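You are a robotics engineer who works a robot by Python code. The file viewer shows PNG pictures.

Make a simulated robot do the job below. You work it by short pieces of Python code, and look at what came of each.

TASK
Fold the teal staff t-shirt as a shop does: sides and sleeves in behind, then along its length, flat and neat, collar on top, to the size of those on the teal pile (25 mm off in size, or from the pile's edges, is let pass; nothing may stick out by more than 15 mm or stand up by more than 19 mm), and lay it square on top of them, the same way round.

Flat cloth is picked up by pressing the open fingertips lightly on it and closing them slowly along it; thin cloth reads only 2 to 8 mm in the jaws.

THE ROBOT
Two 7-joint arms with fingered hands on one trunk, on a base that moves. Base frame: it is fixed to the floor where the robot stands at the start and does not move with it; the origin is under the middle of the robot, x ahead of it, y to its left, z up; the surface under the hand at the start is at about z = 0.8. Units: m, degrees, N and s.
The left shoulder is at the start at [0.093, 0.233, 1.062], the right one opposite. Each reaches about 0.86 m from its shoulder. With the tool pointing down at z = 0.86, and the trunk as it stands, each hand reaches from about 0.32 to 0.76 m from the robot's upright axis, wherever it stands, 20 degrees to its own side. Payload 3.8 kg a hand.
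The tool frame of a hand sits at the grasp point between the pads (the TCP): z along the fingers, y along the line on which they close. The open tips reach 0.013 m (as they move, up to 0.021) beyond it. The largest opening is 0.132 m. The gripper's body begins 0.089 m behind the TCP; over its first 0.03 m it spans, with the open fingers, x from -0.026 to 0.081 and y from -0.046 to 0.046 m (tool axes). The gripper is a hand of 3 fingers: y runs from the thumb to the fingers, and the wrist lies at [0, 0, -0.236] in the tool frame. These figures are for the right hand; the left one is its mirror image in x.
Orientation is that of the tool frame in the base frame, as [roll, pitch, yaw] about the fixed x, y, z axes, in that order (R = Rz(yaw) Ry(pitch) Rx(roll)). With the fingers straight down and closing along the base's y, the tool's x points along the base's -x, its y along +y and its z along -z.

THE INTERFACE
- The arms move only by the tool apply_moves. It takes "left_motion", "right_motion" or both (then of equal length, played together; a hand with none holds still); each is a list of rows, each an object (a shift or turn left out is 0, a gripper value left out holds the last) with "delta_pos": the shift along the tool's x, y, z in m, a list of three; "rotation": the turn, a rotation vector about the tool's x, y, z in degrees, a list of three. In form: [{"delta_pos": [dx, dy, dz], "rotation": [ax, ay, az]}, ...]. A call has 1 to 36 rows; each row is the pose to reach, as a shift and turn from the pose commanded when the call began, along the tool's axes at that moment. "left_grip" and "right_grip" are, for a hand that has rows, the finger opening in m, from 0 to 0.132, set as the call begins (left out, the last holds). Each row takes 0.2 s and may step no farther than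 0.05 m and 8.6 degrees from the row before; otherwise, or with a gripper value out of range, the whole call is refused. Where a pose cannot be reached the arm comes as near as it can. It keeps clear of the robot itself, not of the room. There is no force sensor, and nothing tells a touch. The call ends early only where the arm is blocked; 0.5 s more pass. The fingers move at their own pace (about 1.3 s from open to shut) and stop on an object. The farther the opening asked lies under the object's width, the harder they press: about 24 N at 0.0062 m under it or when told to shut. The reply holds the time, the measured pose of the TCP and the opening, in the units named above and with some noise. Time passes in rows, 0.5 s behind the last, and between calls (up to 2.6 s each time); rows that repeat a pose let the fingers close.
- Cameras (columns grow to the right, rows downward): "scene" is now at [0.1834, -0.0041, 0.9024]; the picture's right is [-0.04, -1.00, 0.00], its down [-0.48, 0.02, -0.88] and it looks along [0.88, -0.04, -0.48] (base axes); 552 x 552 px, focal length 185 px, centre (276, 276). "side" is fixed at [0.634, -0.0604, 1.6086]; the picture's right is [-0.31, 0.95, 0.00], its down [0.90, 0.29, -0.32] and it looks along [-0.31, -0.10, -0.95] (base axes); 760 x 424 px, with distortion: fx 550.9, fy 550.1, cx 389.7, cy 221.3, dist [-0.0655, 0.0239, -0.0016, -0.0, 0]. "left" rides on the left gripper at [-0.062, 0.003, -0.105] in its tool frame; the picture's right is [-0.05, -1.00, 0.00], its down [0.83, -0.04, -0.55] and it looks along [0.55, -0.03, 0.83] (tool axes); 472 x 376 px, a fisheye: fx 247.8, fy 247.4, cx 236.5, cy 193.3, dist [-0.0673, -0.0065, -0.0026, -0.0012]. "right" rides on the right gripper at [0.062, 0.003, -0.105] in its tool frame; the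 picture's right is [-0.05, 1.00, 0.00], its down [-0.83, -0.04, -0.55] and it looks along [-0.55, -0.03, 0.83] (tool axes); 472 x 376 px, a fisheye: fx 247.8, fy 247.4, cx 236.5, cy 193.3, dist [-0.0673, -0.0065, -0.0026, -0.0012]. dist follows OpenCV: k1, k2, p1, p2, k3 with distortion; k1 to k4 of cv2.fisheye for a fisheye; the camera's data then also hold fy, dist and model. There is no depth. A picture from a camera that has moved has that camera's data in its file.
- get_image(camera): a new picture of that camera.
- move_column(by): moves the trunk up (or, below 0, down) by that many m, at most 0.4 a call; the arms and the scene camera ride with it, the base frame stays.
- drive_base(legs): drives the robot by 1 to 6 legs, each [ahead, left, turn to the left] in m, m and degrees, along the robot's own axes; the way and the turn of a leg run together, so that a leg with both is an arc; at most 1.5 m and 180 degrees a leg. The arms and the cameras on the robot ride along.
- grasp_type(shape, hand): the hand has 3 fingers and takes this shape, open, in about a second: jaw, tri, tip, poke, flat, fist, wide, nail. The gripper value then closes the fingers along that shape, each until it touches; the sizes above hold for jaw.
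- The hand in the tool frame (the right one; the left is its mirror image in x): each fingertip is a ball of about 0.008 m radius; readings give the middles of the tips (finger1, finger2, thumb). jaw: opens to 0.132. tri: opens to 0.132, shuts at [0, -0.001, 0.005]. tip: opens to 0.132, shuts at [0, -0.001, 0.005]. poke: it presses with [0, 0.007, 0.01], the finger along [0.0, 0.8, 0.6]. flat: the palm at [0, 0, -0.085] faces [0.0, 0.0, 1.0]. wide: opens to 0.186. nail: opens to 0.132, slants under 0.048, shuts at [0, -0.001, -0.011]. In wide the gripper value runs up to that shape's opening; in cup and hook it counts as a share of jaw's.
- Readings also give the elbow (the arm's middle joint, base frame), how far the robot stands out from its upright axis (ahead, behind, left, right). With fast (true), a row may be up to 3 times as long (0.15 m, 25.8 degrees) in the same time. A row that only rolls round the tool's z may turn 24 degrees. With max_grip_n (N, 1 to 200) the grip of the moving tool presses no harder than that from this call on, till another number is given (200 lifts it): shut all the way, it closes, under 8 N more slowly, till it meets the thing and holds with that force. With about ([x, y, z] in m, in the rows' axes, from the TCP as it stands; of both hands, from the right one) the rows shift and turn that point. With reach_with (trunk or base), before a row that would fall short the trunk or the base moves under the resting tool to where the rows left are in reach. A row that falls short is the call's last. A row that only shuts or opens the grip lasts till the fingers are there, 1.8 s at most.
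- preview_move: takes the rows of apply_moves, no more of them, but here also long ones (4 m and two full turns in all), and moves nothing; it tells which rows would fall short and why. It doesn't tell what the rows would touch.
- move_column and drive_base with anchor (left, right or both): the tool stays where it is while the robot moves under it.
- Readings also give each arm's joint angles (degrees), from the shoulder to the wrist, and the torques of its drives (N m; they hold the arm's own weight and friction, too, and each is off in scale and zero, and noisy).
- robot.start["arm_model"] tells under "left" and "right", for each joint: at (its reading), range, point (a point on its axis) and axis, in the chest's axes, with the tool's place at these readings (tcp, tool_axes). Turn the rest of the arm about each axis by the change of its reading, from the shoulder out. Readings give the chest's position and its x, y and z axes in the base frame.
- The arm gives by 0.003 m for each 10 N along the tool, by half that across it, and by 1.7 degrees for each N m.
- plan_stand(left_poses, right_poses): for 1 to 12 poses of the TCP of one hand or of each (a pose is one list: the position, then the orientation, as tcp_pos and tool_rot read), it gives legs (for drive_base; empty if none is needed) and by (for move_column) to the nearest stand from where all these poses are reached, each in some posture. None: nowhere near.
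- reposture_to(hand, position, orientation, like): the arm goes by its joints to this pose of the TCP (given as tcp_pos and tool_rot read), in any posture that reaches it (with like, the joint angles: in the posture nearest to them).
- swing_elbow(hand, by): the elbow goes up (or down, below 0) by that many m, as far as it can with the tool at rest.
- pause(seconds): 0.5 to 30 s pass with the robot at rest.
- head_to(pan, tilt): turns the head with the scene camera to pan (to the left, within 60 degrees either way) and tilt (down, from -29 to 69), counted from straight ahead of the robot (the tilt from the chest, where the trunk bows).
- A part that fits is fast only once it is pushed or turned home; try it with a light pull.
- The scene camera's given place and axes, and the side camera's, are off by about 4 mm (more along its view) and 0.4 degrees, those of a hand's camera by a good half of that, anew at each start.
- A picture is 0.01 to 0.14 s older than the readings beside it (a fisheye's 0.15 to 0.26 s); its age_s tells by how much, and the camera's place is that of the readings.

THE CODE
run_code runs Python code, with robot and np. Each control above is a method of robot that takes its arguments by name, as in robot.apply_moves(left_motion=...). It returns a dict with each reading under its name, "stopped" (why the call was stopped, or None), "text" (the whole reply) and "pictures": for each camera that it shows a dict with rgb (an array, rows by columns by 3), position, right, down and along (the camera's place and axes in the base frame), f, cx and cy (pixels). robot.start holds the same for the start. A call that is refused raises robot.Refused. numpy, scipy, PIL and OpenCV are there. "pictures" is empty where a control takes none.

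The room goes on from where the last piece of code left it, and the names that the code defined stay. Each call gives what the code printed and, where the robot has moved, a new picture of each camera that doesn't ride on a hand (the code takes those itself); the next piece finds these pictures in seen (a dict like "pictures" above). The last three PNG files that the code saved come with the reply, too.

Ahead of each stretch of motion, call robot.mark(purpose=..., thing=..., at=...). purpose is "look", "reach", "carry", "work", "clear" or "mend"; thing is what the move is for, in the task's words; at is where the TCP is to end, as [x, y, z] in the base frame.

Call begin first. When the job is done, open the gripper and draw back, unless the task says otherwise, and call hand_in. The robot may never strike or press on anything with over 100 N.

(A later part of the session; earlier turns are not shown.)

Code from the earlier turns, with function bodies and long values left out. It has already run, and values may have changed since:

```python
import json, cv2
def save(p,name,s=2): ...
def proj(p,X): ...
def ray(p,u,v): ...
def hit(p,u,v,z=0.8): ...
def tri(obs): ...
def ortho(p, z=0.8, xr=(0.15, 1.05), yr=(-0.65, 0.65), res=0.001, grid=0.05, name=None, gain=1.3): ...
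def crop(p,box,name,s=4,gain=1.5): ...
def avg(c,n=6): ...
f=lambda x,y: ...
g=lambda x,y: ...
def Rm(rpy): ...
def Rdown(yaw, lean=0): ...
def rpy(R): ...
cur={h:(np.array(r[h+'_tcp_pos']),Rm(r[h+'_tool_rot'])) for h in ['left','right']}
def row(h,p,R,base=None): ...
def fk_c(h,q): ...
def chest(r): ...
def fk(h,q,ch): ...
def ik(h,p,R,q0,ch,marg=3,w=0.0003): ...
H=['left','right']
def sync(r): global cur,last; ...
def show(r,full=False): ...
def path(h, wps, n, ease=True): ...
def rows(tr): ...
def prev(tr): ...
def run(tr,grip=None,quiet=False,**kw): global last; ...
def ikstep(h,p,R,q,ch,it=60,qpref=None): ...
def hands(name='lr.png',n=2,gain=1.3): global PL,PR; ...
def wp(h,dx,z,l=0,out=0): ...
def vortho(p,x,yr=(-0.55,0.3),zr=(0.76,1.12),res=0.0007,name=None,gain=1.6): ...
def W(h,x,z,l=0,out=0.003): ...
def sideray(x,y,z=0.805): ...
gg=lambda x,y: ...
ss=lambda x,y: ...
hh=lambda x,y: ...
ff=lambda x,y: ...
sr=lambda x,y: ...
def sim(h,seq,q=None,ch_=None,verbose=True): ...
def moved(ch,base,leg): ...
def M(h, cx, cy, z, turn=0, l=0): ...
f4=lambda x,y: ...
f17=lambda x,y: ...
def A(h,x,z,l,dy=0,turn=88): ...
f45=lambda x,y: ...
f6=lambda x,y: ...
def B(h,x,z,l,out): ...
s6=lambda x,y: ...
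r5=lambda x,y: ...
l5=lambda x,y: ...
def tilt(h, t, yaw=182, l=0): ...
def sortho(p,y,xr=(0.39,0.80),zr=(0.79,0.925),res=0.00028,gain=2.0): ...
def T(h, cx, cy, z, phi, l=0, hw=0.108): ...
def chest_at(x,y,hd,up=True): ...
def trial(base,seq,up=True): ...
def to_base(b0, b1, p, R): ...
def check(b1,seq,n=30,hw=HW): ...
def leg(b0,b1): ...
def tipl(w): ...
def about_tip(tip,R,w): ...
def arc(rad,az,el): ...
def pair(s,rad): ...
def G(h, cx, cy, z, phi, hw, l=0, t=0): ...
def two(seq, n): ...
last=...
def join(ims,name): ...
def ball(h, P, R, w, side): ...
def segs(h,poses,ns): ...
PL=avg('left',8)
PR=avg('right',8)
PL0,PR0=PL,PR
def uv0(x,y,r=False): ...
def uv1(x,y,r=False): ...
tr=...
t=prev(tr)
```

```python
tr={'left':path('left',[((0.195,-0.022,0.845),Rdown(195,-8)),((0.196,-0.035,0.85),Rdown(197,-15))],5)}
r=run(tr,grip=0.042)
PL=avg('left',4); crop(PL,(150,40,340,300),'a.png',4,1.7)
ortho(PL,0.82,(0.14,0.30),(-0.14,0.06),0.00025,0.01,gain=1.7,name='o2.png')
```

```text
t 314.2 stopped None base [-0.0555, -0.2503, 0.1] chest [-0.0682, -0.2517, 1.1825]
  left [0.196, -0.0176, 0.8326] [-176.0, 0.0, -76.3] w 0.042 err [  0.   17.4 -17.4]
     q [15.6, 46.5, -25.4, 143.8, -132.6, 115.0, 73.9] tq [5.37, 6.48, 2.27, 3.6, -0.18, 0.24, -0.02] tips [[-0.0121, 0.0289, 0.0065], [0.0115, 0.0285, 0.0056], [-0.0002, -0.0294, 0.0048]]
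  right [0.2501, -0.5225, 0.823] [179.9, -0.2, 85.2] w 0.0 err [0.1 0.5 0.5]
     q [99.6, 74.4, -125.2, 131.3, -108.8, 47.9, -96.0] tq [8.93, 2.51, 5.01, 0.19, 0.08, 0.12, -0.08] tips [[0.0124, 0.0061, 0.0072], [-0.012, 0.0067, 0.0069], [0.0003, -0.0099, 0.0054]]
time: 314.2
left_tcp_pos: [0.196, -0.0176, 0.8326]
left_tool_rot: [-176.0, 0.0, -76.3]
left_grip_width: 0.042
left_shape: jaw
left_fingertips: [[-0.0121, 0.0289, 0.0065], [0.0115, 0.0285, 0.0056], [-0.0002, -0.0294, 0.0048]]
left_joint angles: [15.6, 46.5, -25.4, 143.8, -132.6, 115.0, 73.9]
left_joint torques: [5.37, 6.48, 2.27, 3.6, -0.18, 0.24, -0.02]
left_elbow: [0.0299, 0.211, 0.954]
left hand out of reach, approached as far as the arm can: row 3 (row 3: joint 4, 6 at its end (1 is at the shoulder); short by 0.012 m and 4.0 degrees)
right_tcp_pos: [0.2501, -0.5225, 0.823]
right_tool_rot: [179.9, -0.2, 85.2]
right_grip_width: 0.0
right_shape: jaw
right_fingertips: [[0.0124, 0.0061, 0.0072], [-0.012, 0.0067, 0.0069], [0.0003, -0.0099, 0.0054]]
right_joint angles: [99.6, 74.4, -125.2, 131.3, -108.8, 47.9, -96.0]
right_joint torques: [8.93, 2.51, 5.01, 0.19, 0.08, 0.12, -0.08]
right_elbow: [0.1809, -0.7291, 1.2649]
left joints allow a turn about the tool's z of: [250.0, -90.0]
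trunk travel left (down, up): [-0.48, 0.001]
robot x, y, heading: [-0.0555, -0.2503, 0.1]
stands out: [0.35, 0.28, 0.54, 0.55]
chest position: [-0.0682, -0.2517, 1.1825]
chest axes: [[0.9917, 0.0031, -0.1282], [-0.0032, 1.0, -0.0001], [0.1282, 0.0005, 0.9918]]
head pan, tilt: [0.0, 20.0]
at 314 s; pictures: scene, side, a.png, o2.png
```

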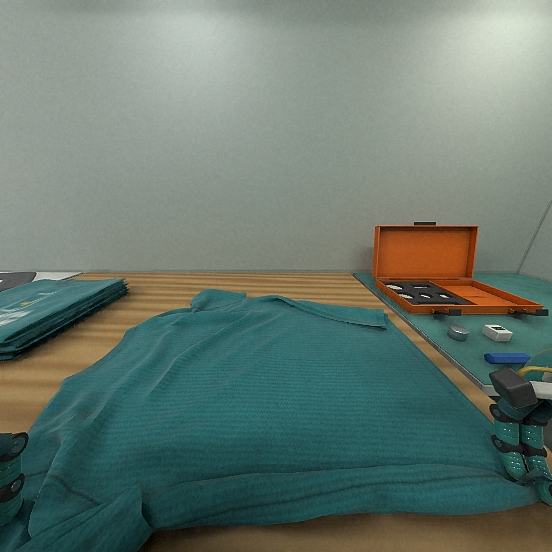

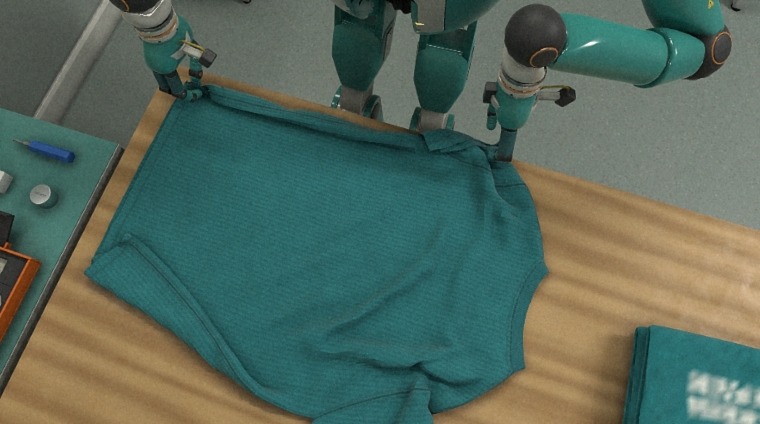

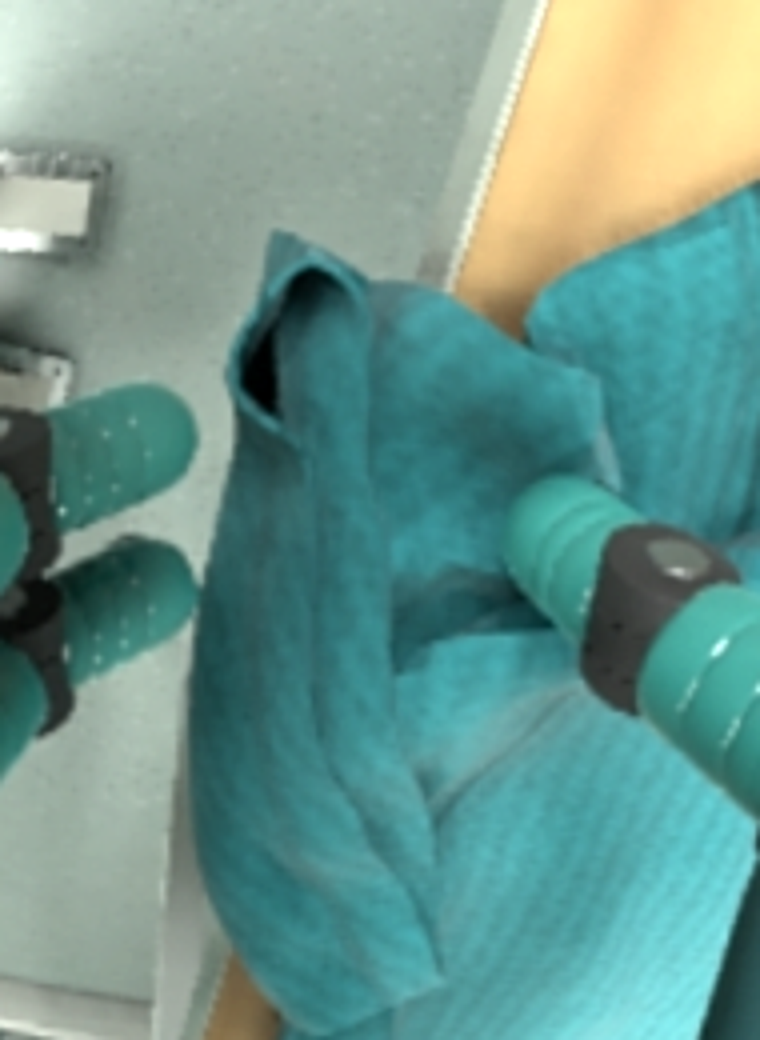

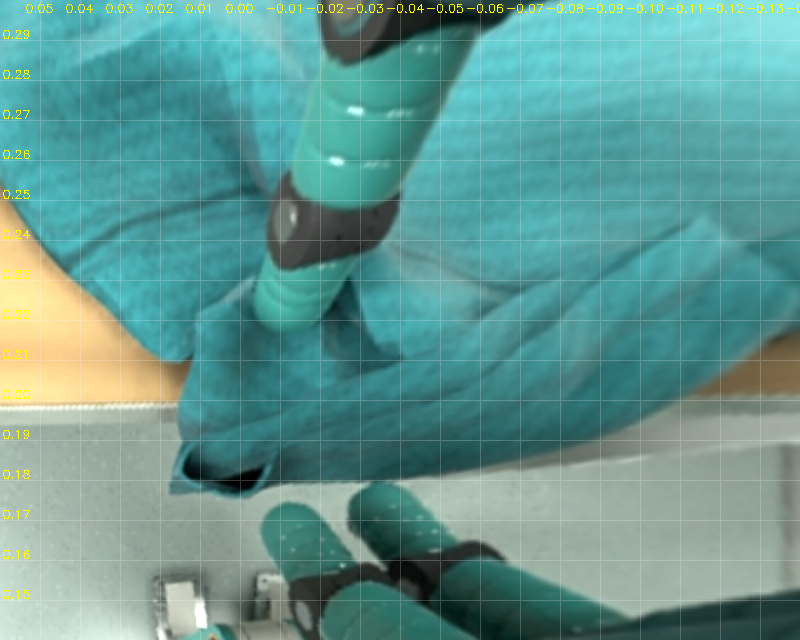

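```python
c=cur['right']; sync(last); cur['right']=c
R=Rdown(195,3)
tr={'left':path('left',[((0.184,-0.016,0.826),R),((0.183,-0.016,0.819),R)],4)}
tr2=[(np.array([0.183,-0.016,z]),R) for z in (0.819,0.817,0.813,0.811,0.811,0.811,0.811)]
t=prev({'left':tr['left']+tr2})
if 'every row' in t:
    r=run(tr)
    a=avg('left',2)
    r=run({'left':tr2},grip=0,max_grip_n=7.5)
    b=avg('left',2)
    join([cv2.resize(np.clip(p['rgb'][60:290,150:340]*1.7,0,255).astype(np.uint8),None,fx=4,fy=4,interpolation=cv2.INTER_CUBIC) for p in (a,b)],'a.png')
```

```text
every row is in reach
t 315.3 stopped None base [-0.0555, -0.2504, 0.1] chest [-0.0687, -0.2518, 1.1826]
  left [0.1831, -0.0154, 0.8201] [177.3, 0.2, -75.2] w 0.0423 err [0.1 0.6 1.1]
     q [17.5, 51.5, -28.5, 140.1, -124.0, 109.8, 77.6] tq [6.08, 7.23, 2.65, 3.89, 0.11, 0.08, -0.01] tips [[-0.0121, 0.0289, 0.0065], [0.0115, 0.0285, 0.0056], [-0.0002, -0.0294, 0.0048]]
  right [0.2499, -0.5224, 0.8235] [179.8, -0.2, 85.2] w 0.0 err [-0.1  0.6  1. ]
     q [99.6, 74.4, -125.2, 131.3, -108.8, 47.9, -96.0] tq [8.37, 2.46, 4.81, 0.08, 0.15, 0.02, -0.1] tips [[0.0124, 0.0061, 0.0072], [-0.012, 0.0067, 0.0069], [0.0003, -0.0099, 0.0054]]
t 318.6 stopped None base [-0.0555, -0.2504, 0.1] chest [-0.0692, -0.2518, 1.183]
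  left [0.1828, -0.0162, 0.812] [177.2, 0.2, -75.2] w 0.0 err [-0.2 -0.2  1. ]
     q [19.7, 55.5, -33.6, 139.3, -123.2, 104.4, 79.8] tq [5.29, 7.4, 3.07, 4.25, 0.05, 0.18, -0.06] tips [[-0.012, 0.0045, 0.0068], [0.0119, 0.0044, 0.0063], [-0.0005, -0.0054, 0.0031]]
  right [0.2499, -0.5226, 0.8231] [179.9, -0.2, 85.2] w 0.0 err [-0.1  0.4  0.6]
     q [99.3, 74.2, -125.2, 131.1, -108.7, 47.7, -96.1] tq [8.92, 2.72, 4.95, 0.42, 0.07, 0.16, -0.04] tips [[0.0124, 0.0061, 0.0072], [-0.012, 0.0067, 0.0069], [0.0003, -0.0099, 0.0054]]
at 319 s; pictures: scene, side, a.png
```

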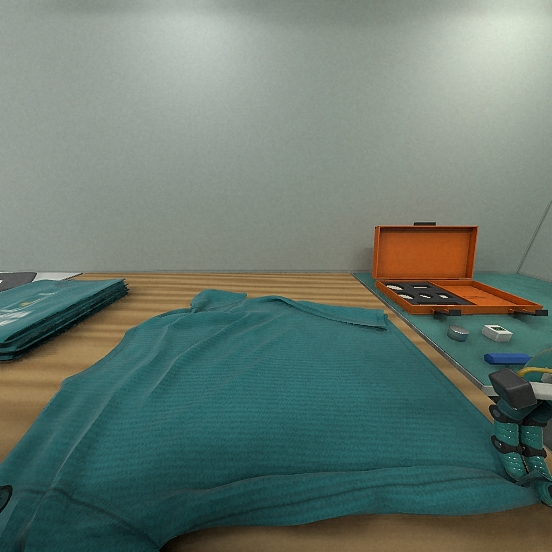

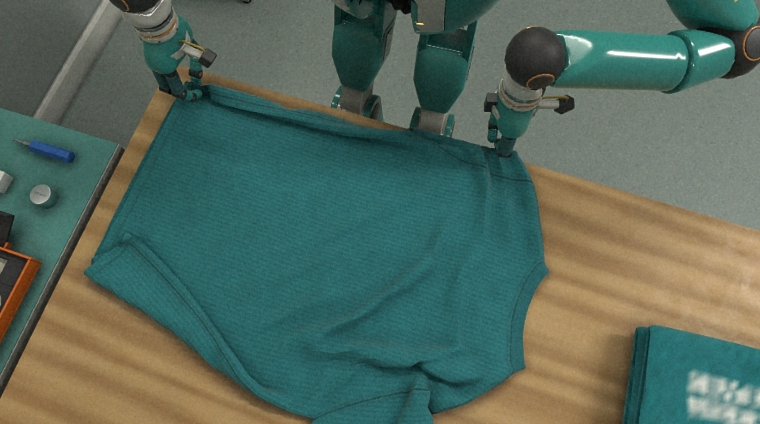

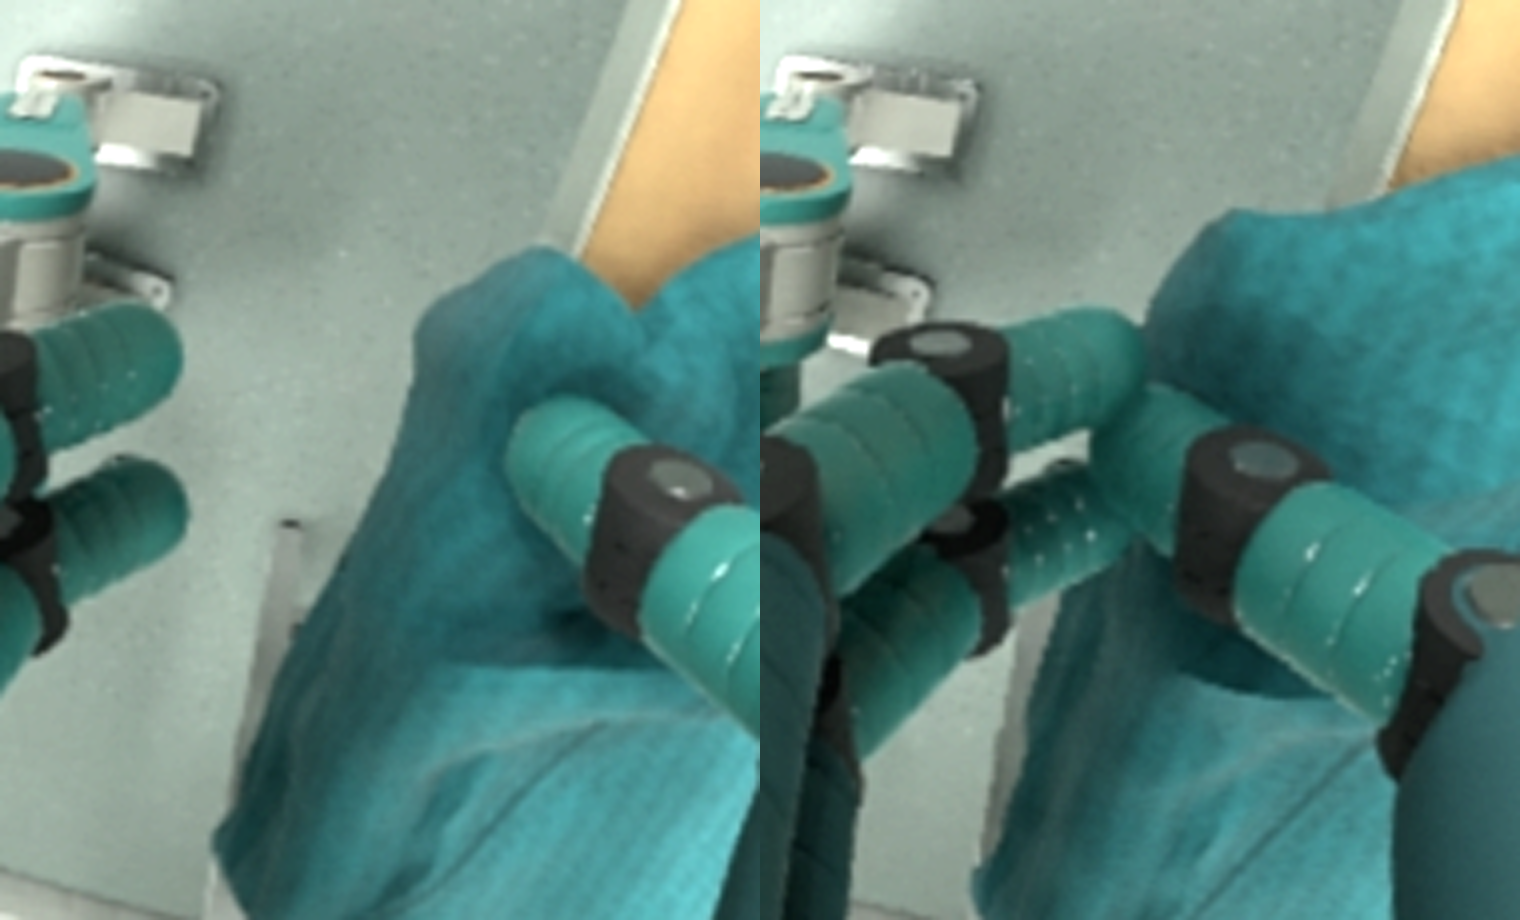

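```python
robot.mark(purpose='mend',thing='teal staff t-shirt (spread the near hem corner)',at=[0.205,-0.545,0.82])
tr={'right':path('right',[((0.235,-0.535,0.838),Rdown(-2,-5)),((0.203,-0.543,0.824),Rdown(0,-12))],6),
    'left':path('left',[((0.185,-0.01,0.85),Rdown(192,8)),((0.25,-0.02,0.90),Rdown(185,5))],6)}
t=prev(tr)
if 'every row' in t:
    r=run(tr,grip={'left':0.03})
    tr={'right':[cur['right']]*2+path('right',[((0.203,-0.545,0.87),Rdown(0,-12)),((0.27,-0.53,0.91),Rdown(0,-5))],5),
        'left':path('left',[((0.40,-0.03,0.94),Rdown(180,0))],7)}
    r=run(tr,grip=0.03)
    hands()
    ps=avg('side',3); ortho(ps,0.806,(0.15,0.8),(-0.62,0.2),0.0007,name='o.png')
```

```text
every row is in reach
t 320.4 stopped None base [-0.0555, -0.2504, 0.1] chest [-0.0684, -0.2518, 1.1825]
  left [0.2491, -0.0199, 0.9014] [174.9, 0.0, -85.2] w 0.0301 err [-0.9  0.1  1.4]
     q [48.4, 66.1, -42.5, 132.0, -97.6, 99.4, 75.3] tq [9.35, 8.0, 4.74, 2.28, 0.01, 0.21, -0.03] tips [[-0.0118, 0.024, 0.0048], [0.0119, 0.0226, 0.0048], [0.0, -0.0249, 0.0042]]
  right [0.2024, -0.5426, 0.8244] [-168.2, 0.1, 89.9] w 0.0 err [-0.6  0.4  0.4]
     q [98.2, 77.5, -125.2, 130.2, -93.6, 51.8, -114.8] tq [8.74, 2.72, 4.79, 0.29, 0.26, 0.36, -0.05] tips [[0.0124, 0.0061, 0.0072], [-0.012, 0.0067, 0.0069], [0.0001, -0.0096, 0.0059]]
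t 322.3 stopped None base [-0.0555, -0.2504, 0.1] chest [-0.0686, -0.252, 1.1828]
  left [0.3996, -0.0308, 0.9409] [179.8, 0.3, -90.1] w 0.0301 err [-0.4 -0.8  0.9]
     q [66.1, 56.9, -48.5, 103.5, -99.4, 100.4, 55.8] tq [13.84, 7.68, 5.51, 1.72, -0.11, 0.07, -0.02] tips [[-0.0118, 0.024, 0.0048], [0.0119, 0.0226, 0.0048], [0.0, -0.0249, 0.0042]]
  right [0.2703, -0.5296, 0.9104] [-174.9, -0.1, 90.0] w 0.0287 err [0.3 0.4 0.4]
     q [110.0, 81.0, -119.4, 128.1, -82.9, 59.7, -120.2] tq [9.41, 1.4, 6.47, -0.45, 0.02, 0.12, -0.03] tips [[0.0118, 0.0229, 0.0053], [-0.0124, 0.024, 0.0056], [-0.0002, -0.024, 0.004]]
at 323 s; pictures: scene, side, lr.png, o.png
```

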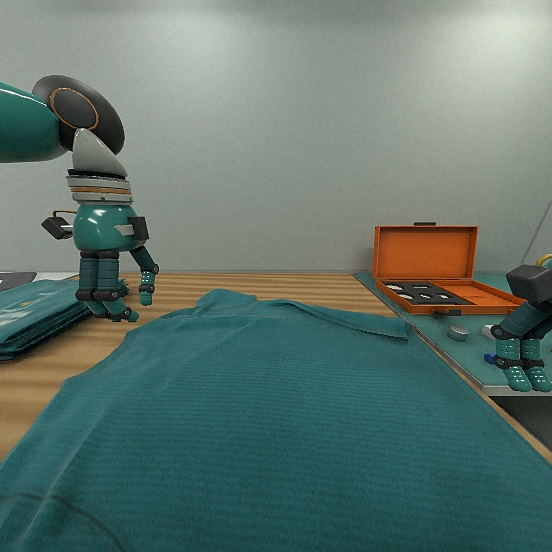

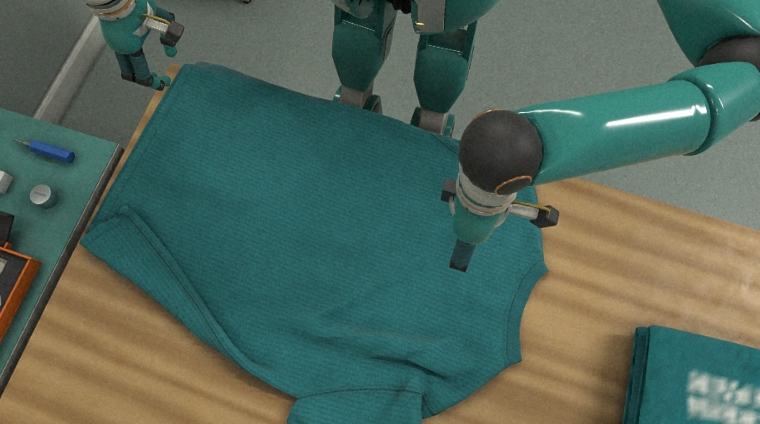

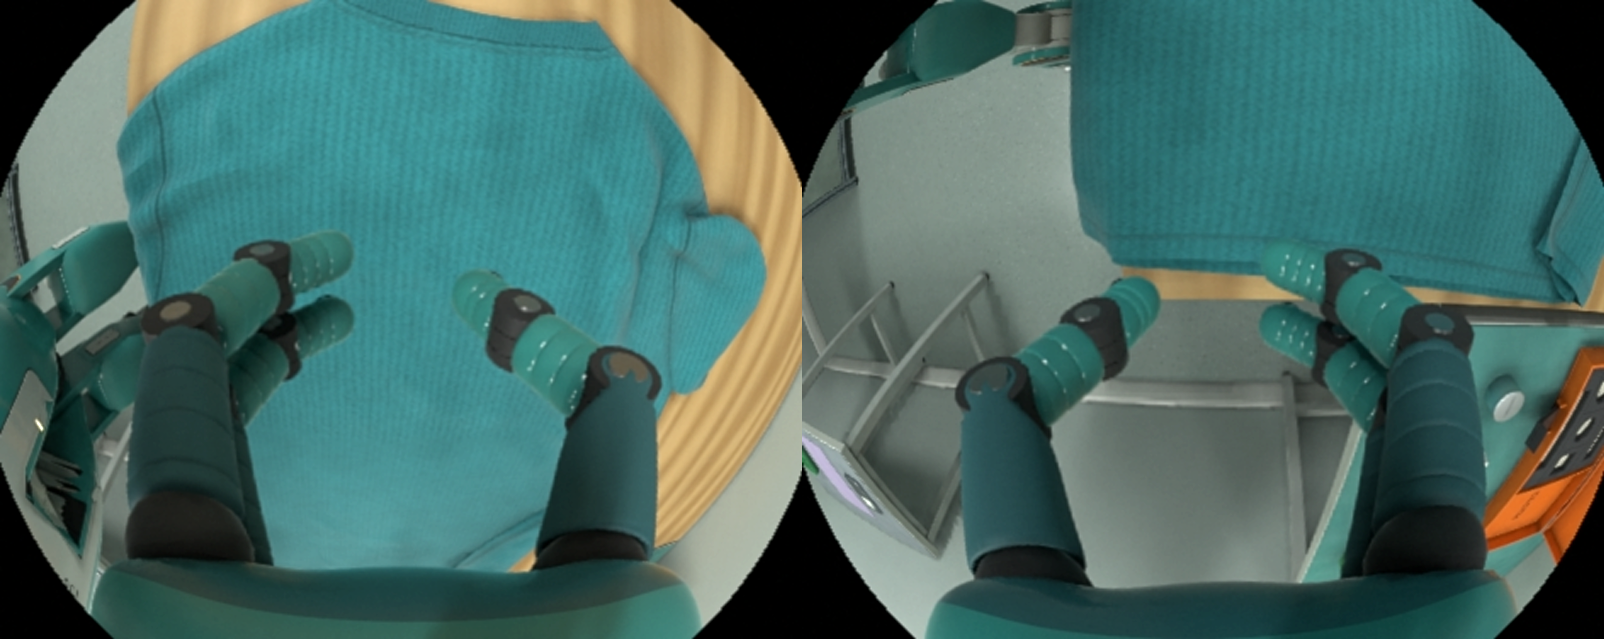

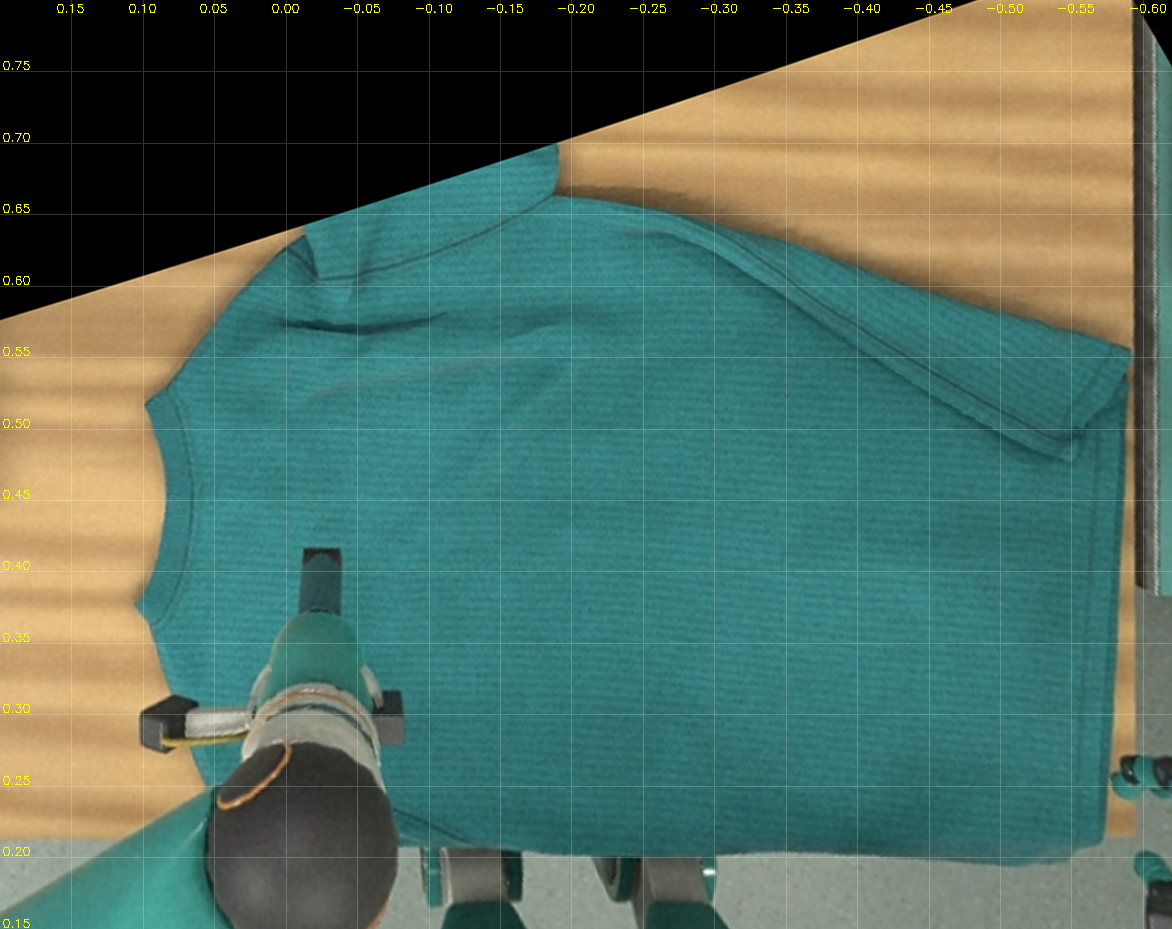

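```python
robot.mark(purpose='mend',thing='teal staff t-shirt (spread the far side)',at=[0.66,-0.06,0.93])
b0=last['robot x, y, heading']; b1=(0.04,-0.26,0)
r=robot.drive_base(legs=[leg(b0,b1)]); sync(r); show(r)
tr={'left':path('left',[((0.60,-0.05,1.02),Rdown(180,-10))],8),'right':path('right',[((0.46,-0.51,0.985),Rdown(0,10))],8)}
t=prev(tr)
if 'every row' in t:
    r=run(tr,quiet=True)
    r=robot.move_column(by=-0.085); sync(r); show(r)
    hands()
```

```text
t 324.4 stopped None base [0.0468, -0.264, 0.2] chest [0.0271, -0.262, 1.1828]
  left [0.4959, -0.0414, 0.9414] [-180.0, 0.3, -90.2] w 0.0301 err [0. 0. 0.]
     q [66.1, 57.0, -48.5, 103.7, -99.5, 100.4, 56.0] tq [14.05, 6.93, 5.26, 1.62, -0.09, 0.07, -0.06] tips [[-0.0118, 0.024, 0.0048], [0.0119, 0.0226, 0.0048], [0.0, -0.0249, 0.0042]]
  right [0.3657, -0.5397, 0.9109] [-175.0, -0.1, 90.0] w 0.0288 err [0. 0. 0.]
     q [110.0, 81.0, -119.4, 128.2, -83.0, 59.7, -120.1] tq [8.7, 1.19, 6.25, -0.57, 0.07, 0.1, -0.04] tips [[0.0118, 0.0229, 0.0053], [-0.0124, 0.024, 0.0056], [-0.0002, -0.024, 0.004]]
every row is in reach
t 328.0 stopped None base [0.047, -0.264, 0.2] chest [0.0809, -0.2616, 1.0931]
  left [0.5999, -0.0498, 0.9347] [-170.2, 0.2, -90.2] w 0.0301 err [0. 0. 0.]
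     q [91.1, 61.9, -43.4, 100.9, -100.8, 103.6, 54.7] tq [15.86, 7.49, 6.0, 1.56, -0.08, 0.12, -0.01] tips [[-0.0118, 0.024, 0.0048], [0.0119, 0.0226, 0.0048], [0.0, -0.0249, 0.0042]]
  right [0.4608, -0.511, 0.9] [170.2, 0.2, 89.7] w 0.0288 err [0. 0. 0.]
     q [90.6, 88.4, -56.6, 134.1, -90.8, 85.3, -110.4] tq [8.47, 6.39, 7.93, -0.58, -0.04, 0.13, 0.01] tips [[0.0118, 0.0229, 0.0053], [-0.0124, 0.024, 0.0056], [-0.0002, -0.024, 0.004]]
at 328 s; pictures: scene, side, lr.png
```

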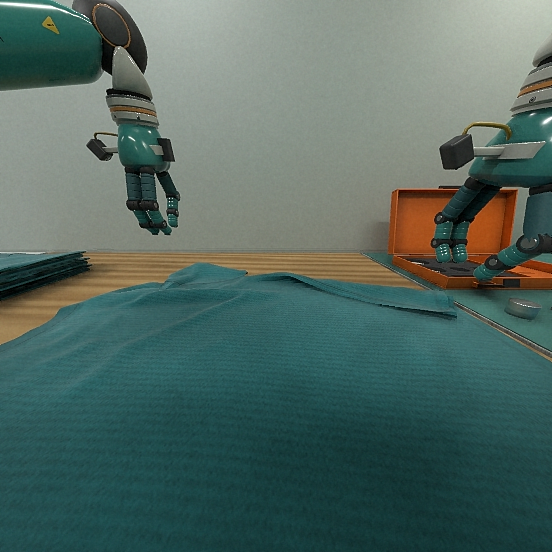

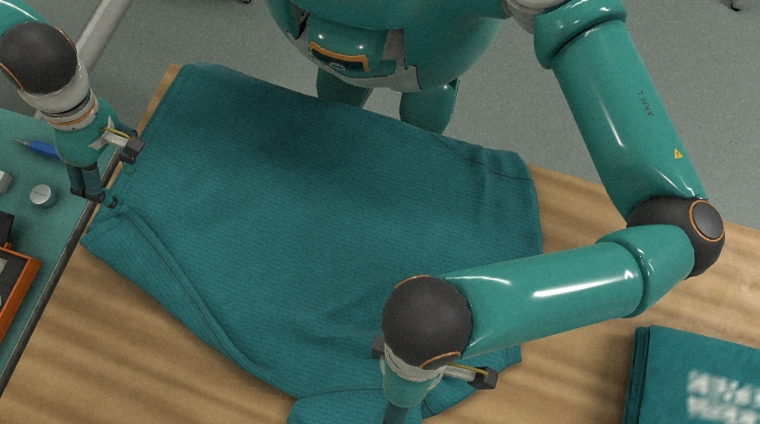

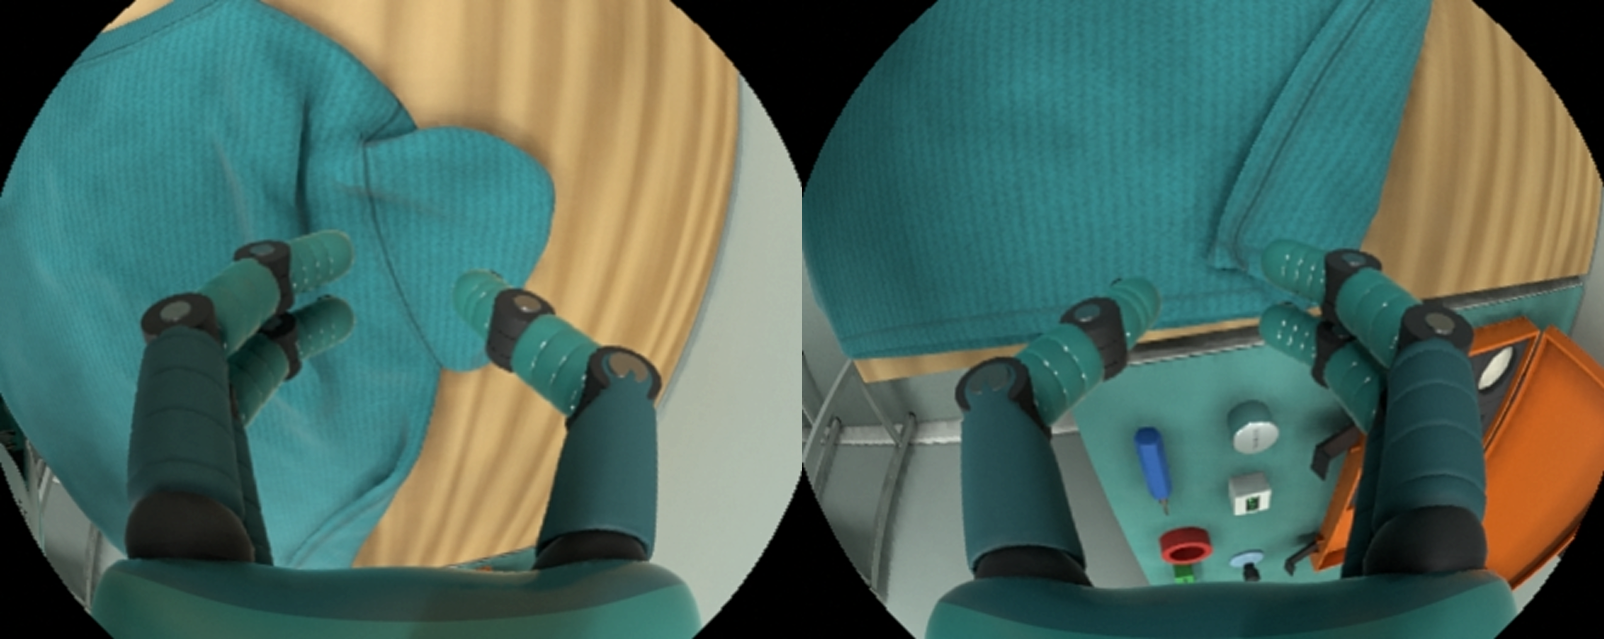

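```python
PL=avg('left',8);PR=avg('right',5)
a=ortho(PL,0.812,(0.5,0.8),(-0.24,0.12),0.0004,0.02,gain=1.6); b=ortho(PR,0.808,(0.4,0.7),(-0.62,-0.36),0.0004,0.02,gain=1.5)
join([a,b],'o2.png')
print(last['text'])
```

```text
time: 328.0
left_tcp_pos: [0.5999, -0.0498, 0.9347]
left_tool_rot: [-170.2, 0.2, -90.2]
left_grip_width: 0.0301
left_shape: jaw
left_fingertips: [[-0.0118, 0.024, 0.0048], [0.0119, 0.0226, 0.0048], [0.0, -0.0249, 0.0042]]
left_joint angles: [91.1, 61.9, -43.4, 100.9, -100.8, 103.6, 54.7]
left_joint torques: [15.86, 7.49, 6.0, 1.56, -0.08, 0.12, -0.01]
left_elbow: [0.383, 0.171, 1.0719]
right_tcp_pos: [0.4608, -0.511, 0.9]
right_tool_rot: [170.2, 0.2, 89.7]
right_grip_width: 0.0288
right_shape: jaw
right_fingertips: [[0.0118, 0.0229, 0.0053], [-0.0124, 0.024, 0.0056], [-0.0002, -0.024, 0.004]]
right_joint angles: [90.6, 88.4, -56.6, 134.1, -90.8, 85.3, -110.4]
right_joint torques: [8.47, 6.39, 7.93, -0.58, -0.04, 0.13, 0.01]
right_elbow: [0.2861, -0.7769, 1.1358]
trunk travel left (down, up): [-0.396, 0.086]
robot x, y, heading: [0.047, -0.264, 0.2]
stands out: [0.62, 0.28, 0.51, 0.58]
chest position: [0.0809, -0.2616, 1.0931]
chest axes: [[0.9082, 0.0016, -0.4186], [-0.0017, 1.0, 0.0], [0.4186, 0.0007, 0.9082]]
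head pan, tilt: [0.0, 20.0]
at 328 s; pictures: o2.png
```

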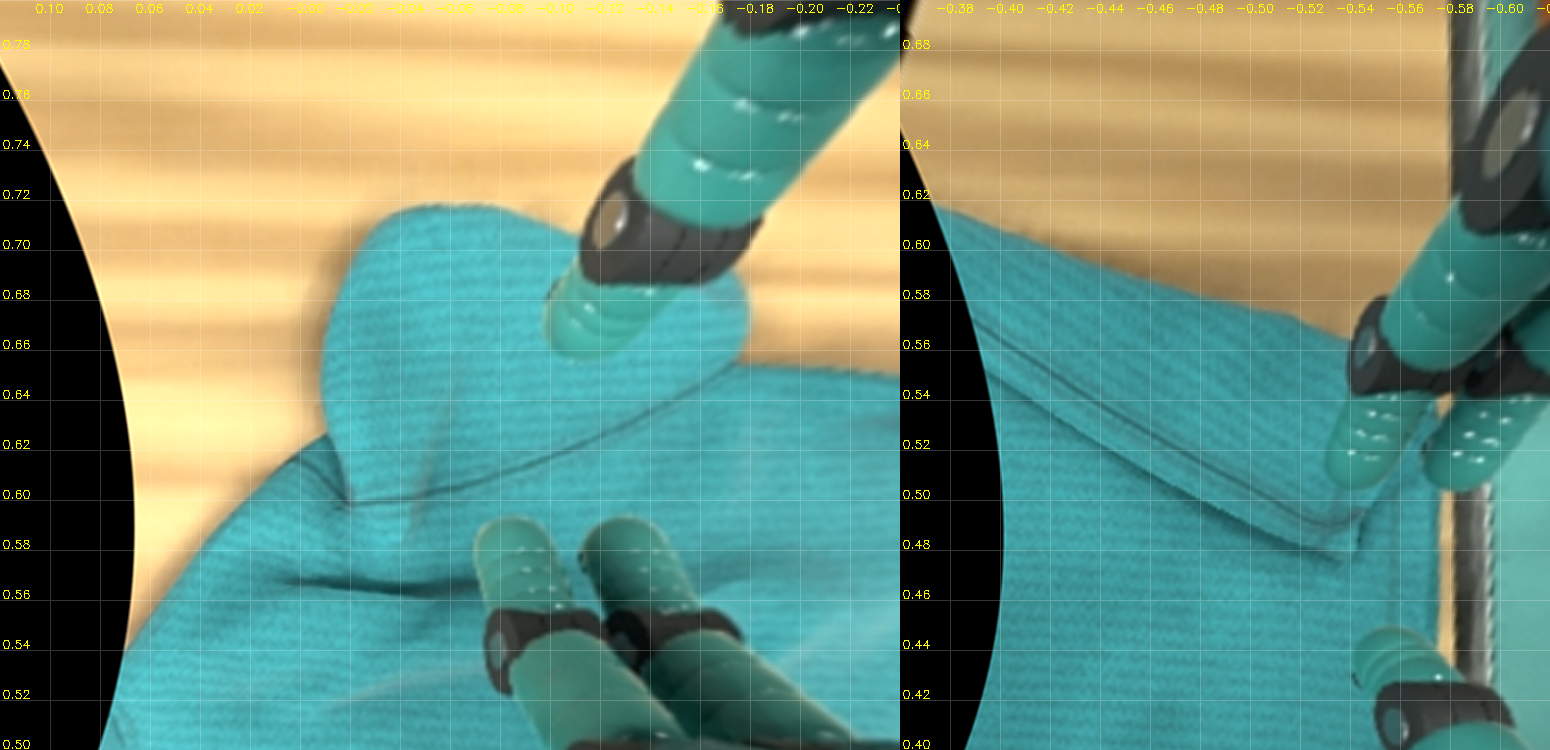

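```python
w=0.03
Rr=[(0.468,-0.505,0.85),(0.472,-0.505,0.8135),(0.56,-0.503,0.8135),(0.735,-0.495,0.812),(0.74,-0.495,0.85),(0.67,-0.51,0.89)]
Rs=[Rdown(0,15),Rdown(0,18),Rdown(0,20),Rdown(0,25),Rdown(0,25),Rdown(0,12)]
ns=[3,3,4,10,2,4]
tr={'right':segs('right',[ball('right',P,R,w,-1) for P,R in zip(Rr,Rs)],ns),
    'left':path('left',[((0.62,-0.01,0.92),Rdown(170,-5))],26)}
t=prev(tr)
if 'every row' in t:
    r=run(tr)
    hands(n=3)
    ps=avg('side',3); ortho(ps,0.806,(0.15,0.8),(-0.62,0.2),0.0007,name='o.png')
```

```text
every row is in reach
t 333.7 stopped None base [0.0471, -0.264, 0.2] chest [0.0803, -0.2617, 1.0949]
  left [0.6204, -0.0103, 0.9205] [-174.8, -0.3, -99.7] w 0.0301 err [ 0.4 -0.3  0.5]
     q [91.6, 64.2, -47.2, 90.6, -96.8, 100.4, 35.1] tq [14.13, 7.64, 5.37, 1.32, -0.08, 0.03, -0.02] tips [[-0.0118, 0.024, 0.0048], [0.0119, 0.0226, 0.0048], [0.0, -0.0249, 0.0042]]
  right [0.6912, -0.5082, 0.8997] [167.6, -0.4, 90.2] w 0.0282 err [-0.7  1.8  0. ]
     q [98.8, 61.2, -60.6, 79.4, -99.6, 86.7, -140.2] tq [14.29, 5.64, 8.71, -0.36, 0.01, 0.04, -0.09] tips [[0.0118, 0.0229, 0.0053], [-0.0124, 0.024, 0.0056], [0.0001, -0.0246, 0.0053]]
at 334 s; pictures: scene, side, lr.png, o.png
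```

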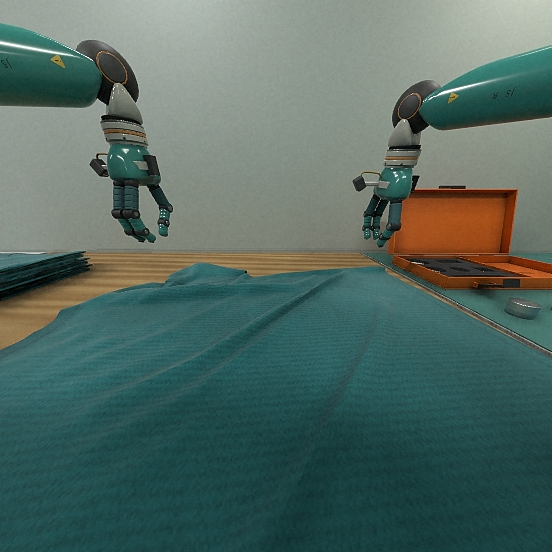

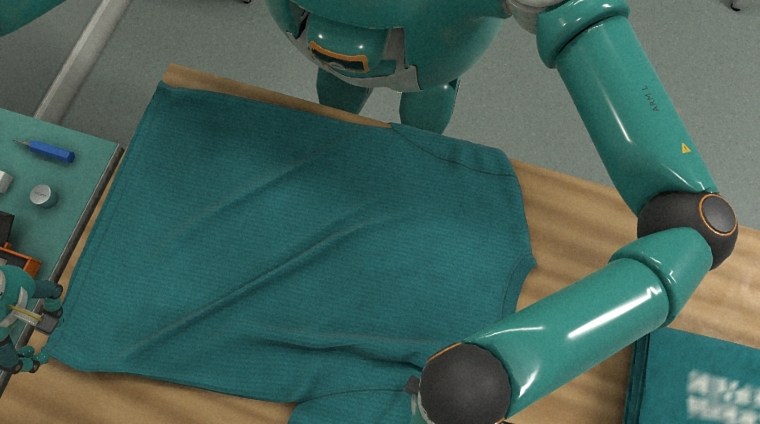

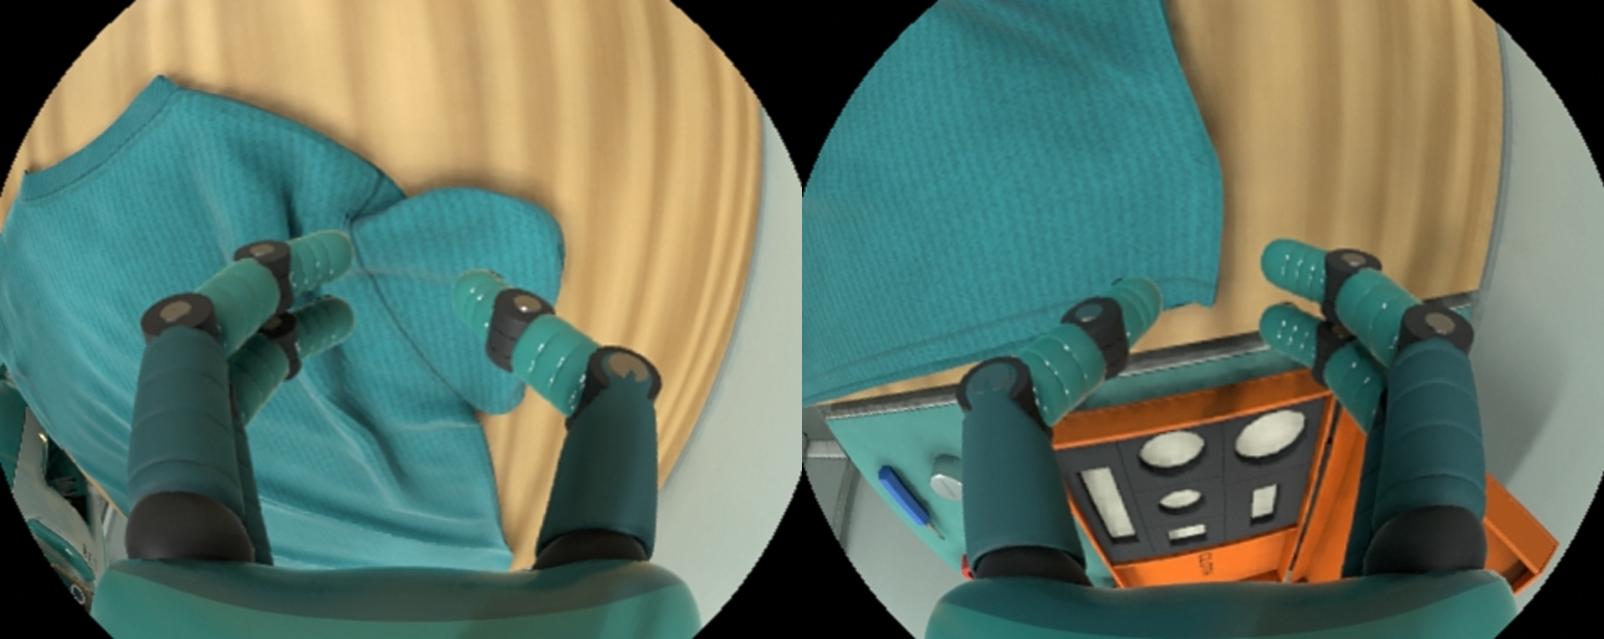

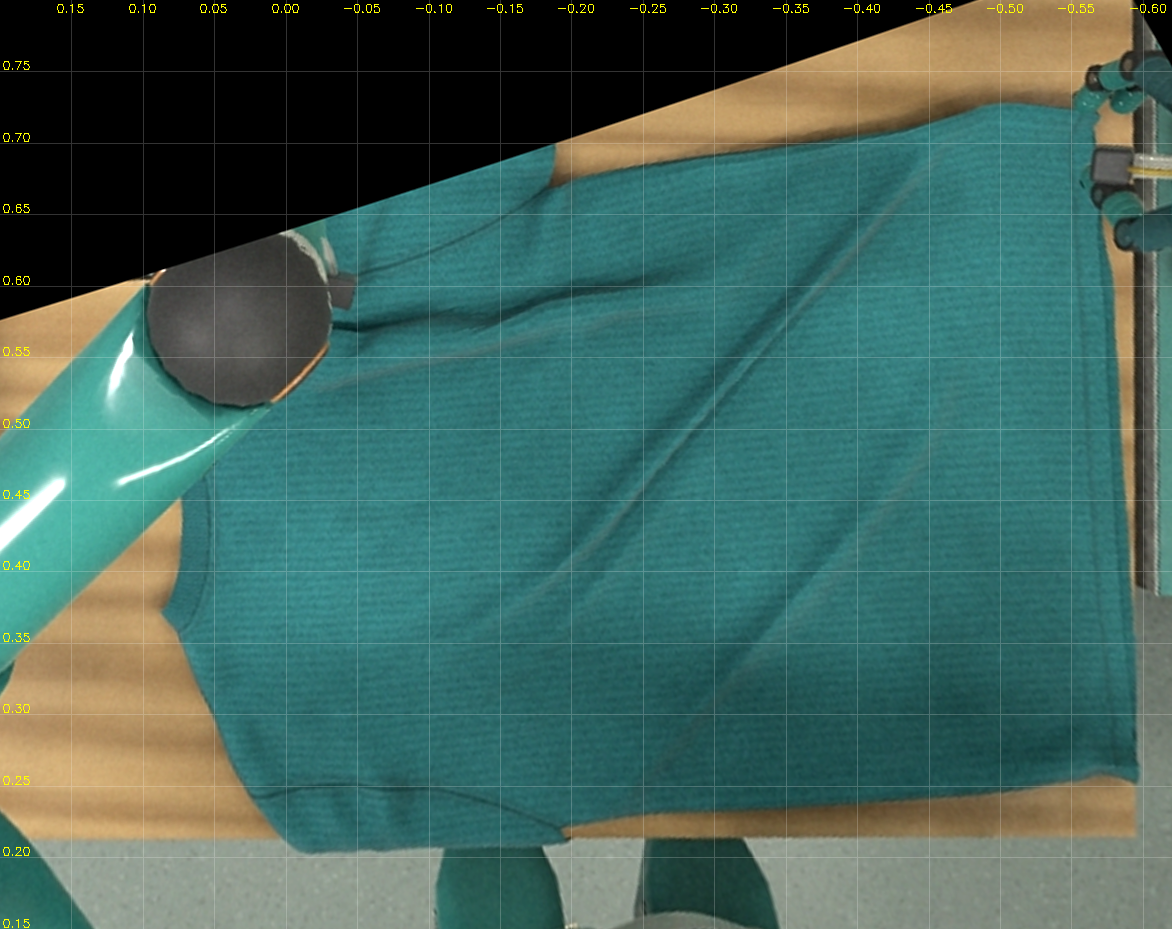

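```python
robot.mark(purpose='reach',thing='teal staff t-shirt (far shoulder and hem corner)',at=[0.588,0.008,0.815])
tr={'left':path('left',[((0.588,0.008,0.865),Rdown(150))],6),'right':path('right',[((0.70,-0.533,0.865),Rdown(3))],6)}
t=prev(tr)
if 'every row' in t:
    r=run(tr,grip={'left':0.032,'right':0.026})
    hands(n=3)
    a=ortho(PL,0.808,(0.5,0.7),(-0.1,0.1),0.0003,0.02,gain=1.5); b=ortho(PR,0.804,(0.6,0.8),(-0.62,-0.42),0.0003,0.02,gain=1.5)
    join([a,b],'o2.png')
```

```text
every row is in reach
t 335.3 stopped None base [0.0471, -0.264, 0.2] chest [0.0803, -0.2618, 1.0949]
  left [0.589, 0.0079, 0.865] [-179.9, 0.0, -119.8] w 0.0316 err [ 1.  -0.1  0. ]
     q [85.2, 66.6, -49.1, 94.3, -95.9, 97.9, 15.2] tq [14.2, 7.79, 5.47, 1.44, -0.09, 0.17, -0.03] tips [[-0.0115, 0.0235, 0.0045], [0.0117, 0.0242, 0.005], [0.0, -0.0252, 0.0046]]
  right [0.7, -0.5316, 0.8658] [180.0, -0.3, 93.2] w 0.0252 err [0.  1.4 0.8]
     q [100.7, 52.6, -63.2, 56.6, -95.0, 93.1, -157.4] tq [15.15, 5.64, 6.72, 0.09, 0.14, 0.21, -0.09] tips [[0.0115, 0.0213, 0.0046], [-0.0117, 0.0209, 0.0065], [0.0005, -0.0219, 0.0038]]
at 335 s; pictures: scene, side, lr.png, o2.png
```

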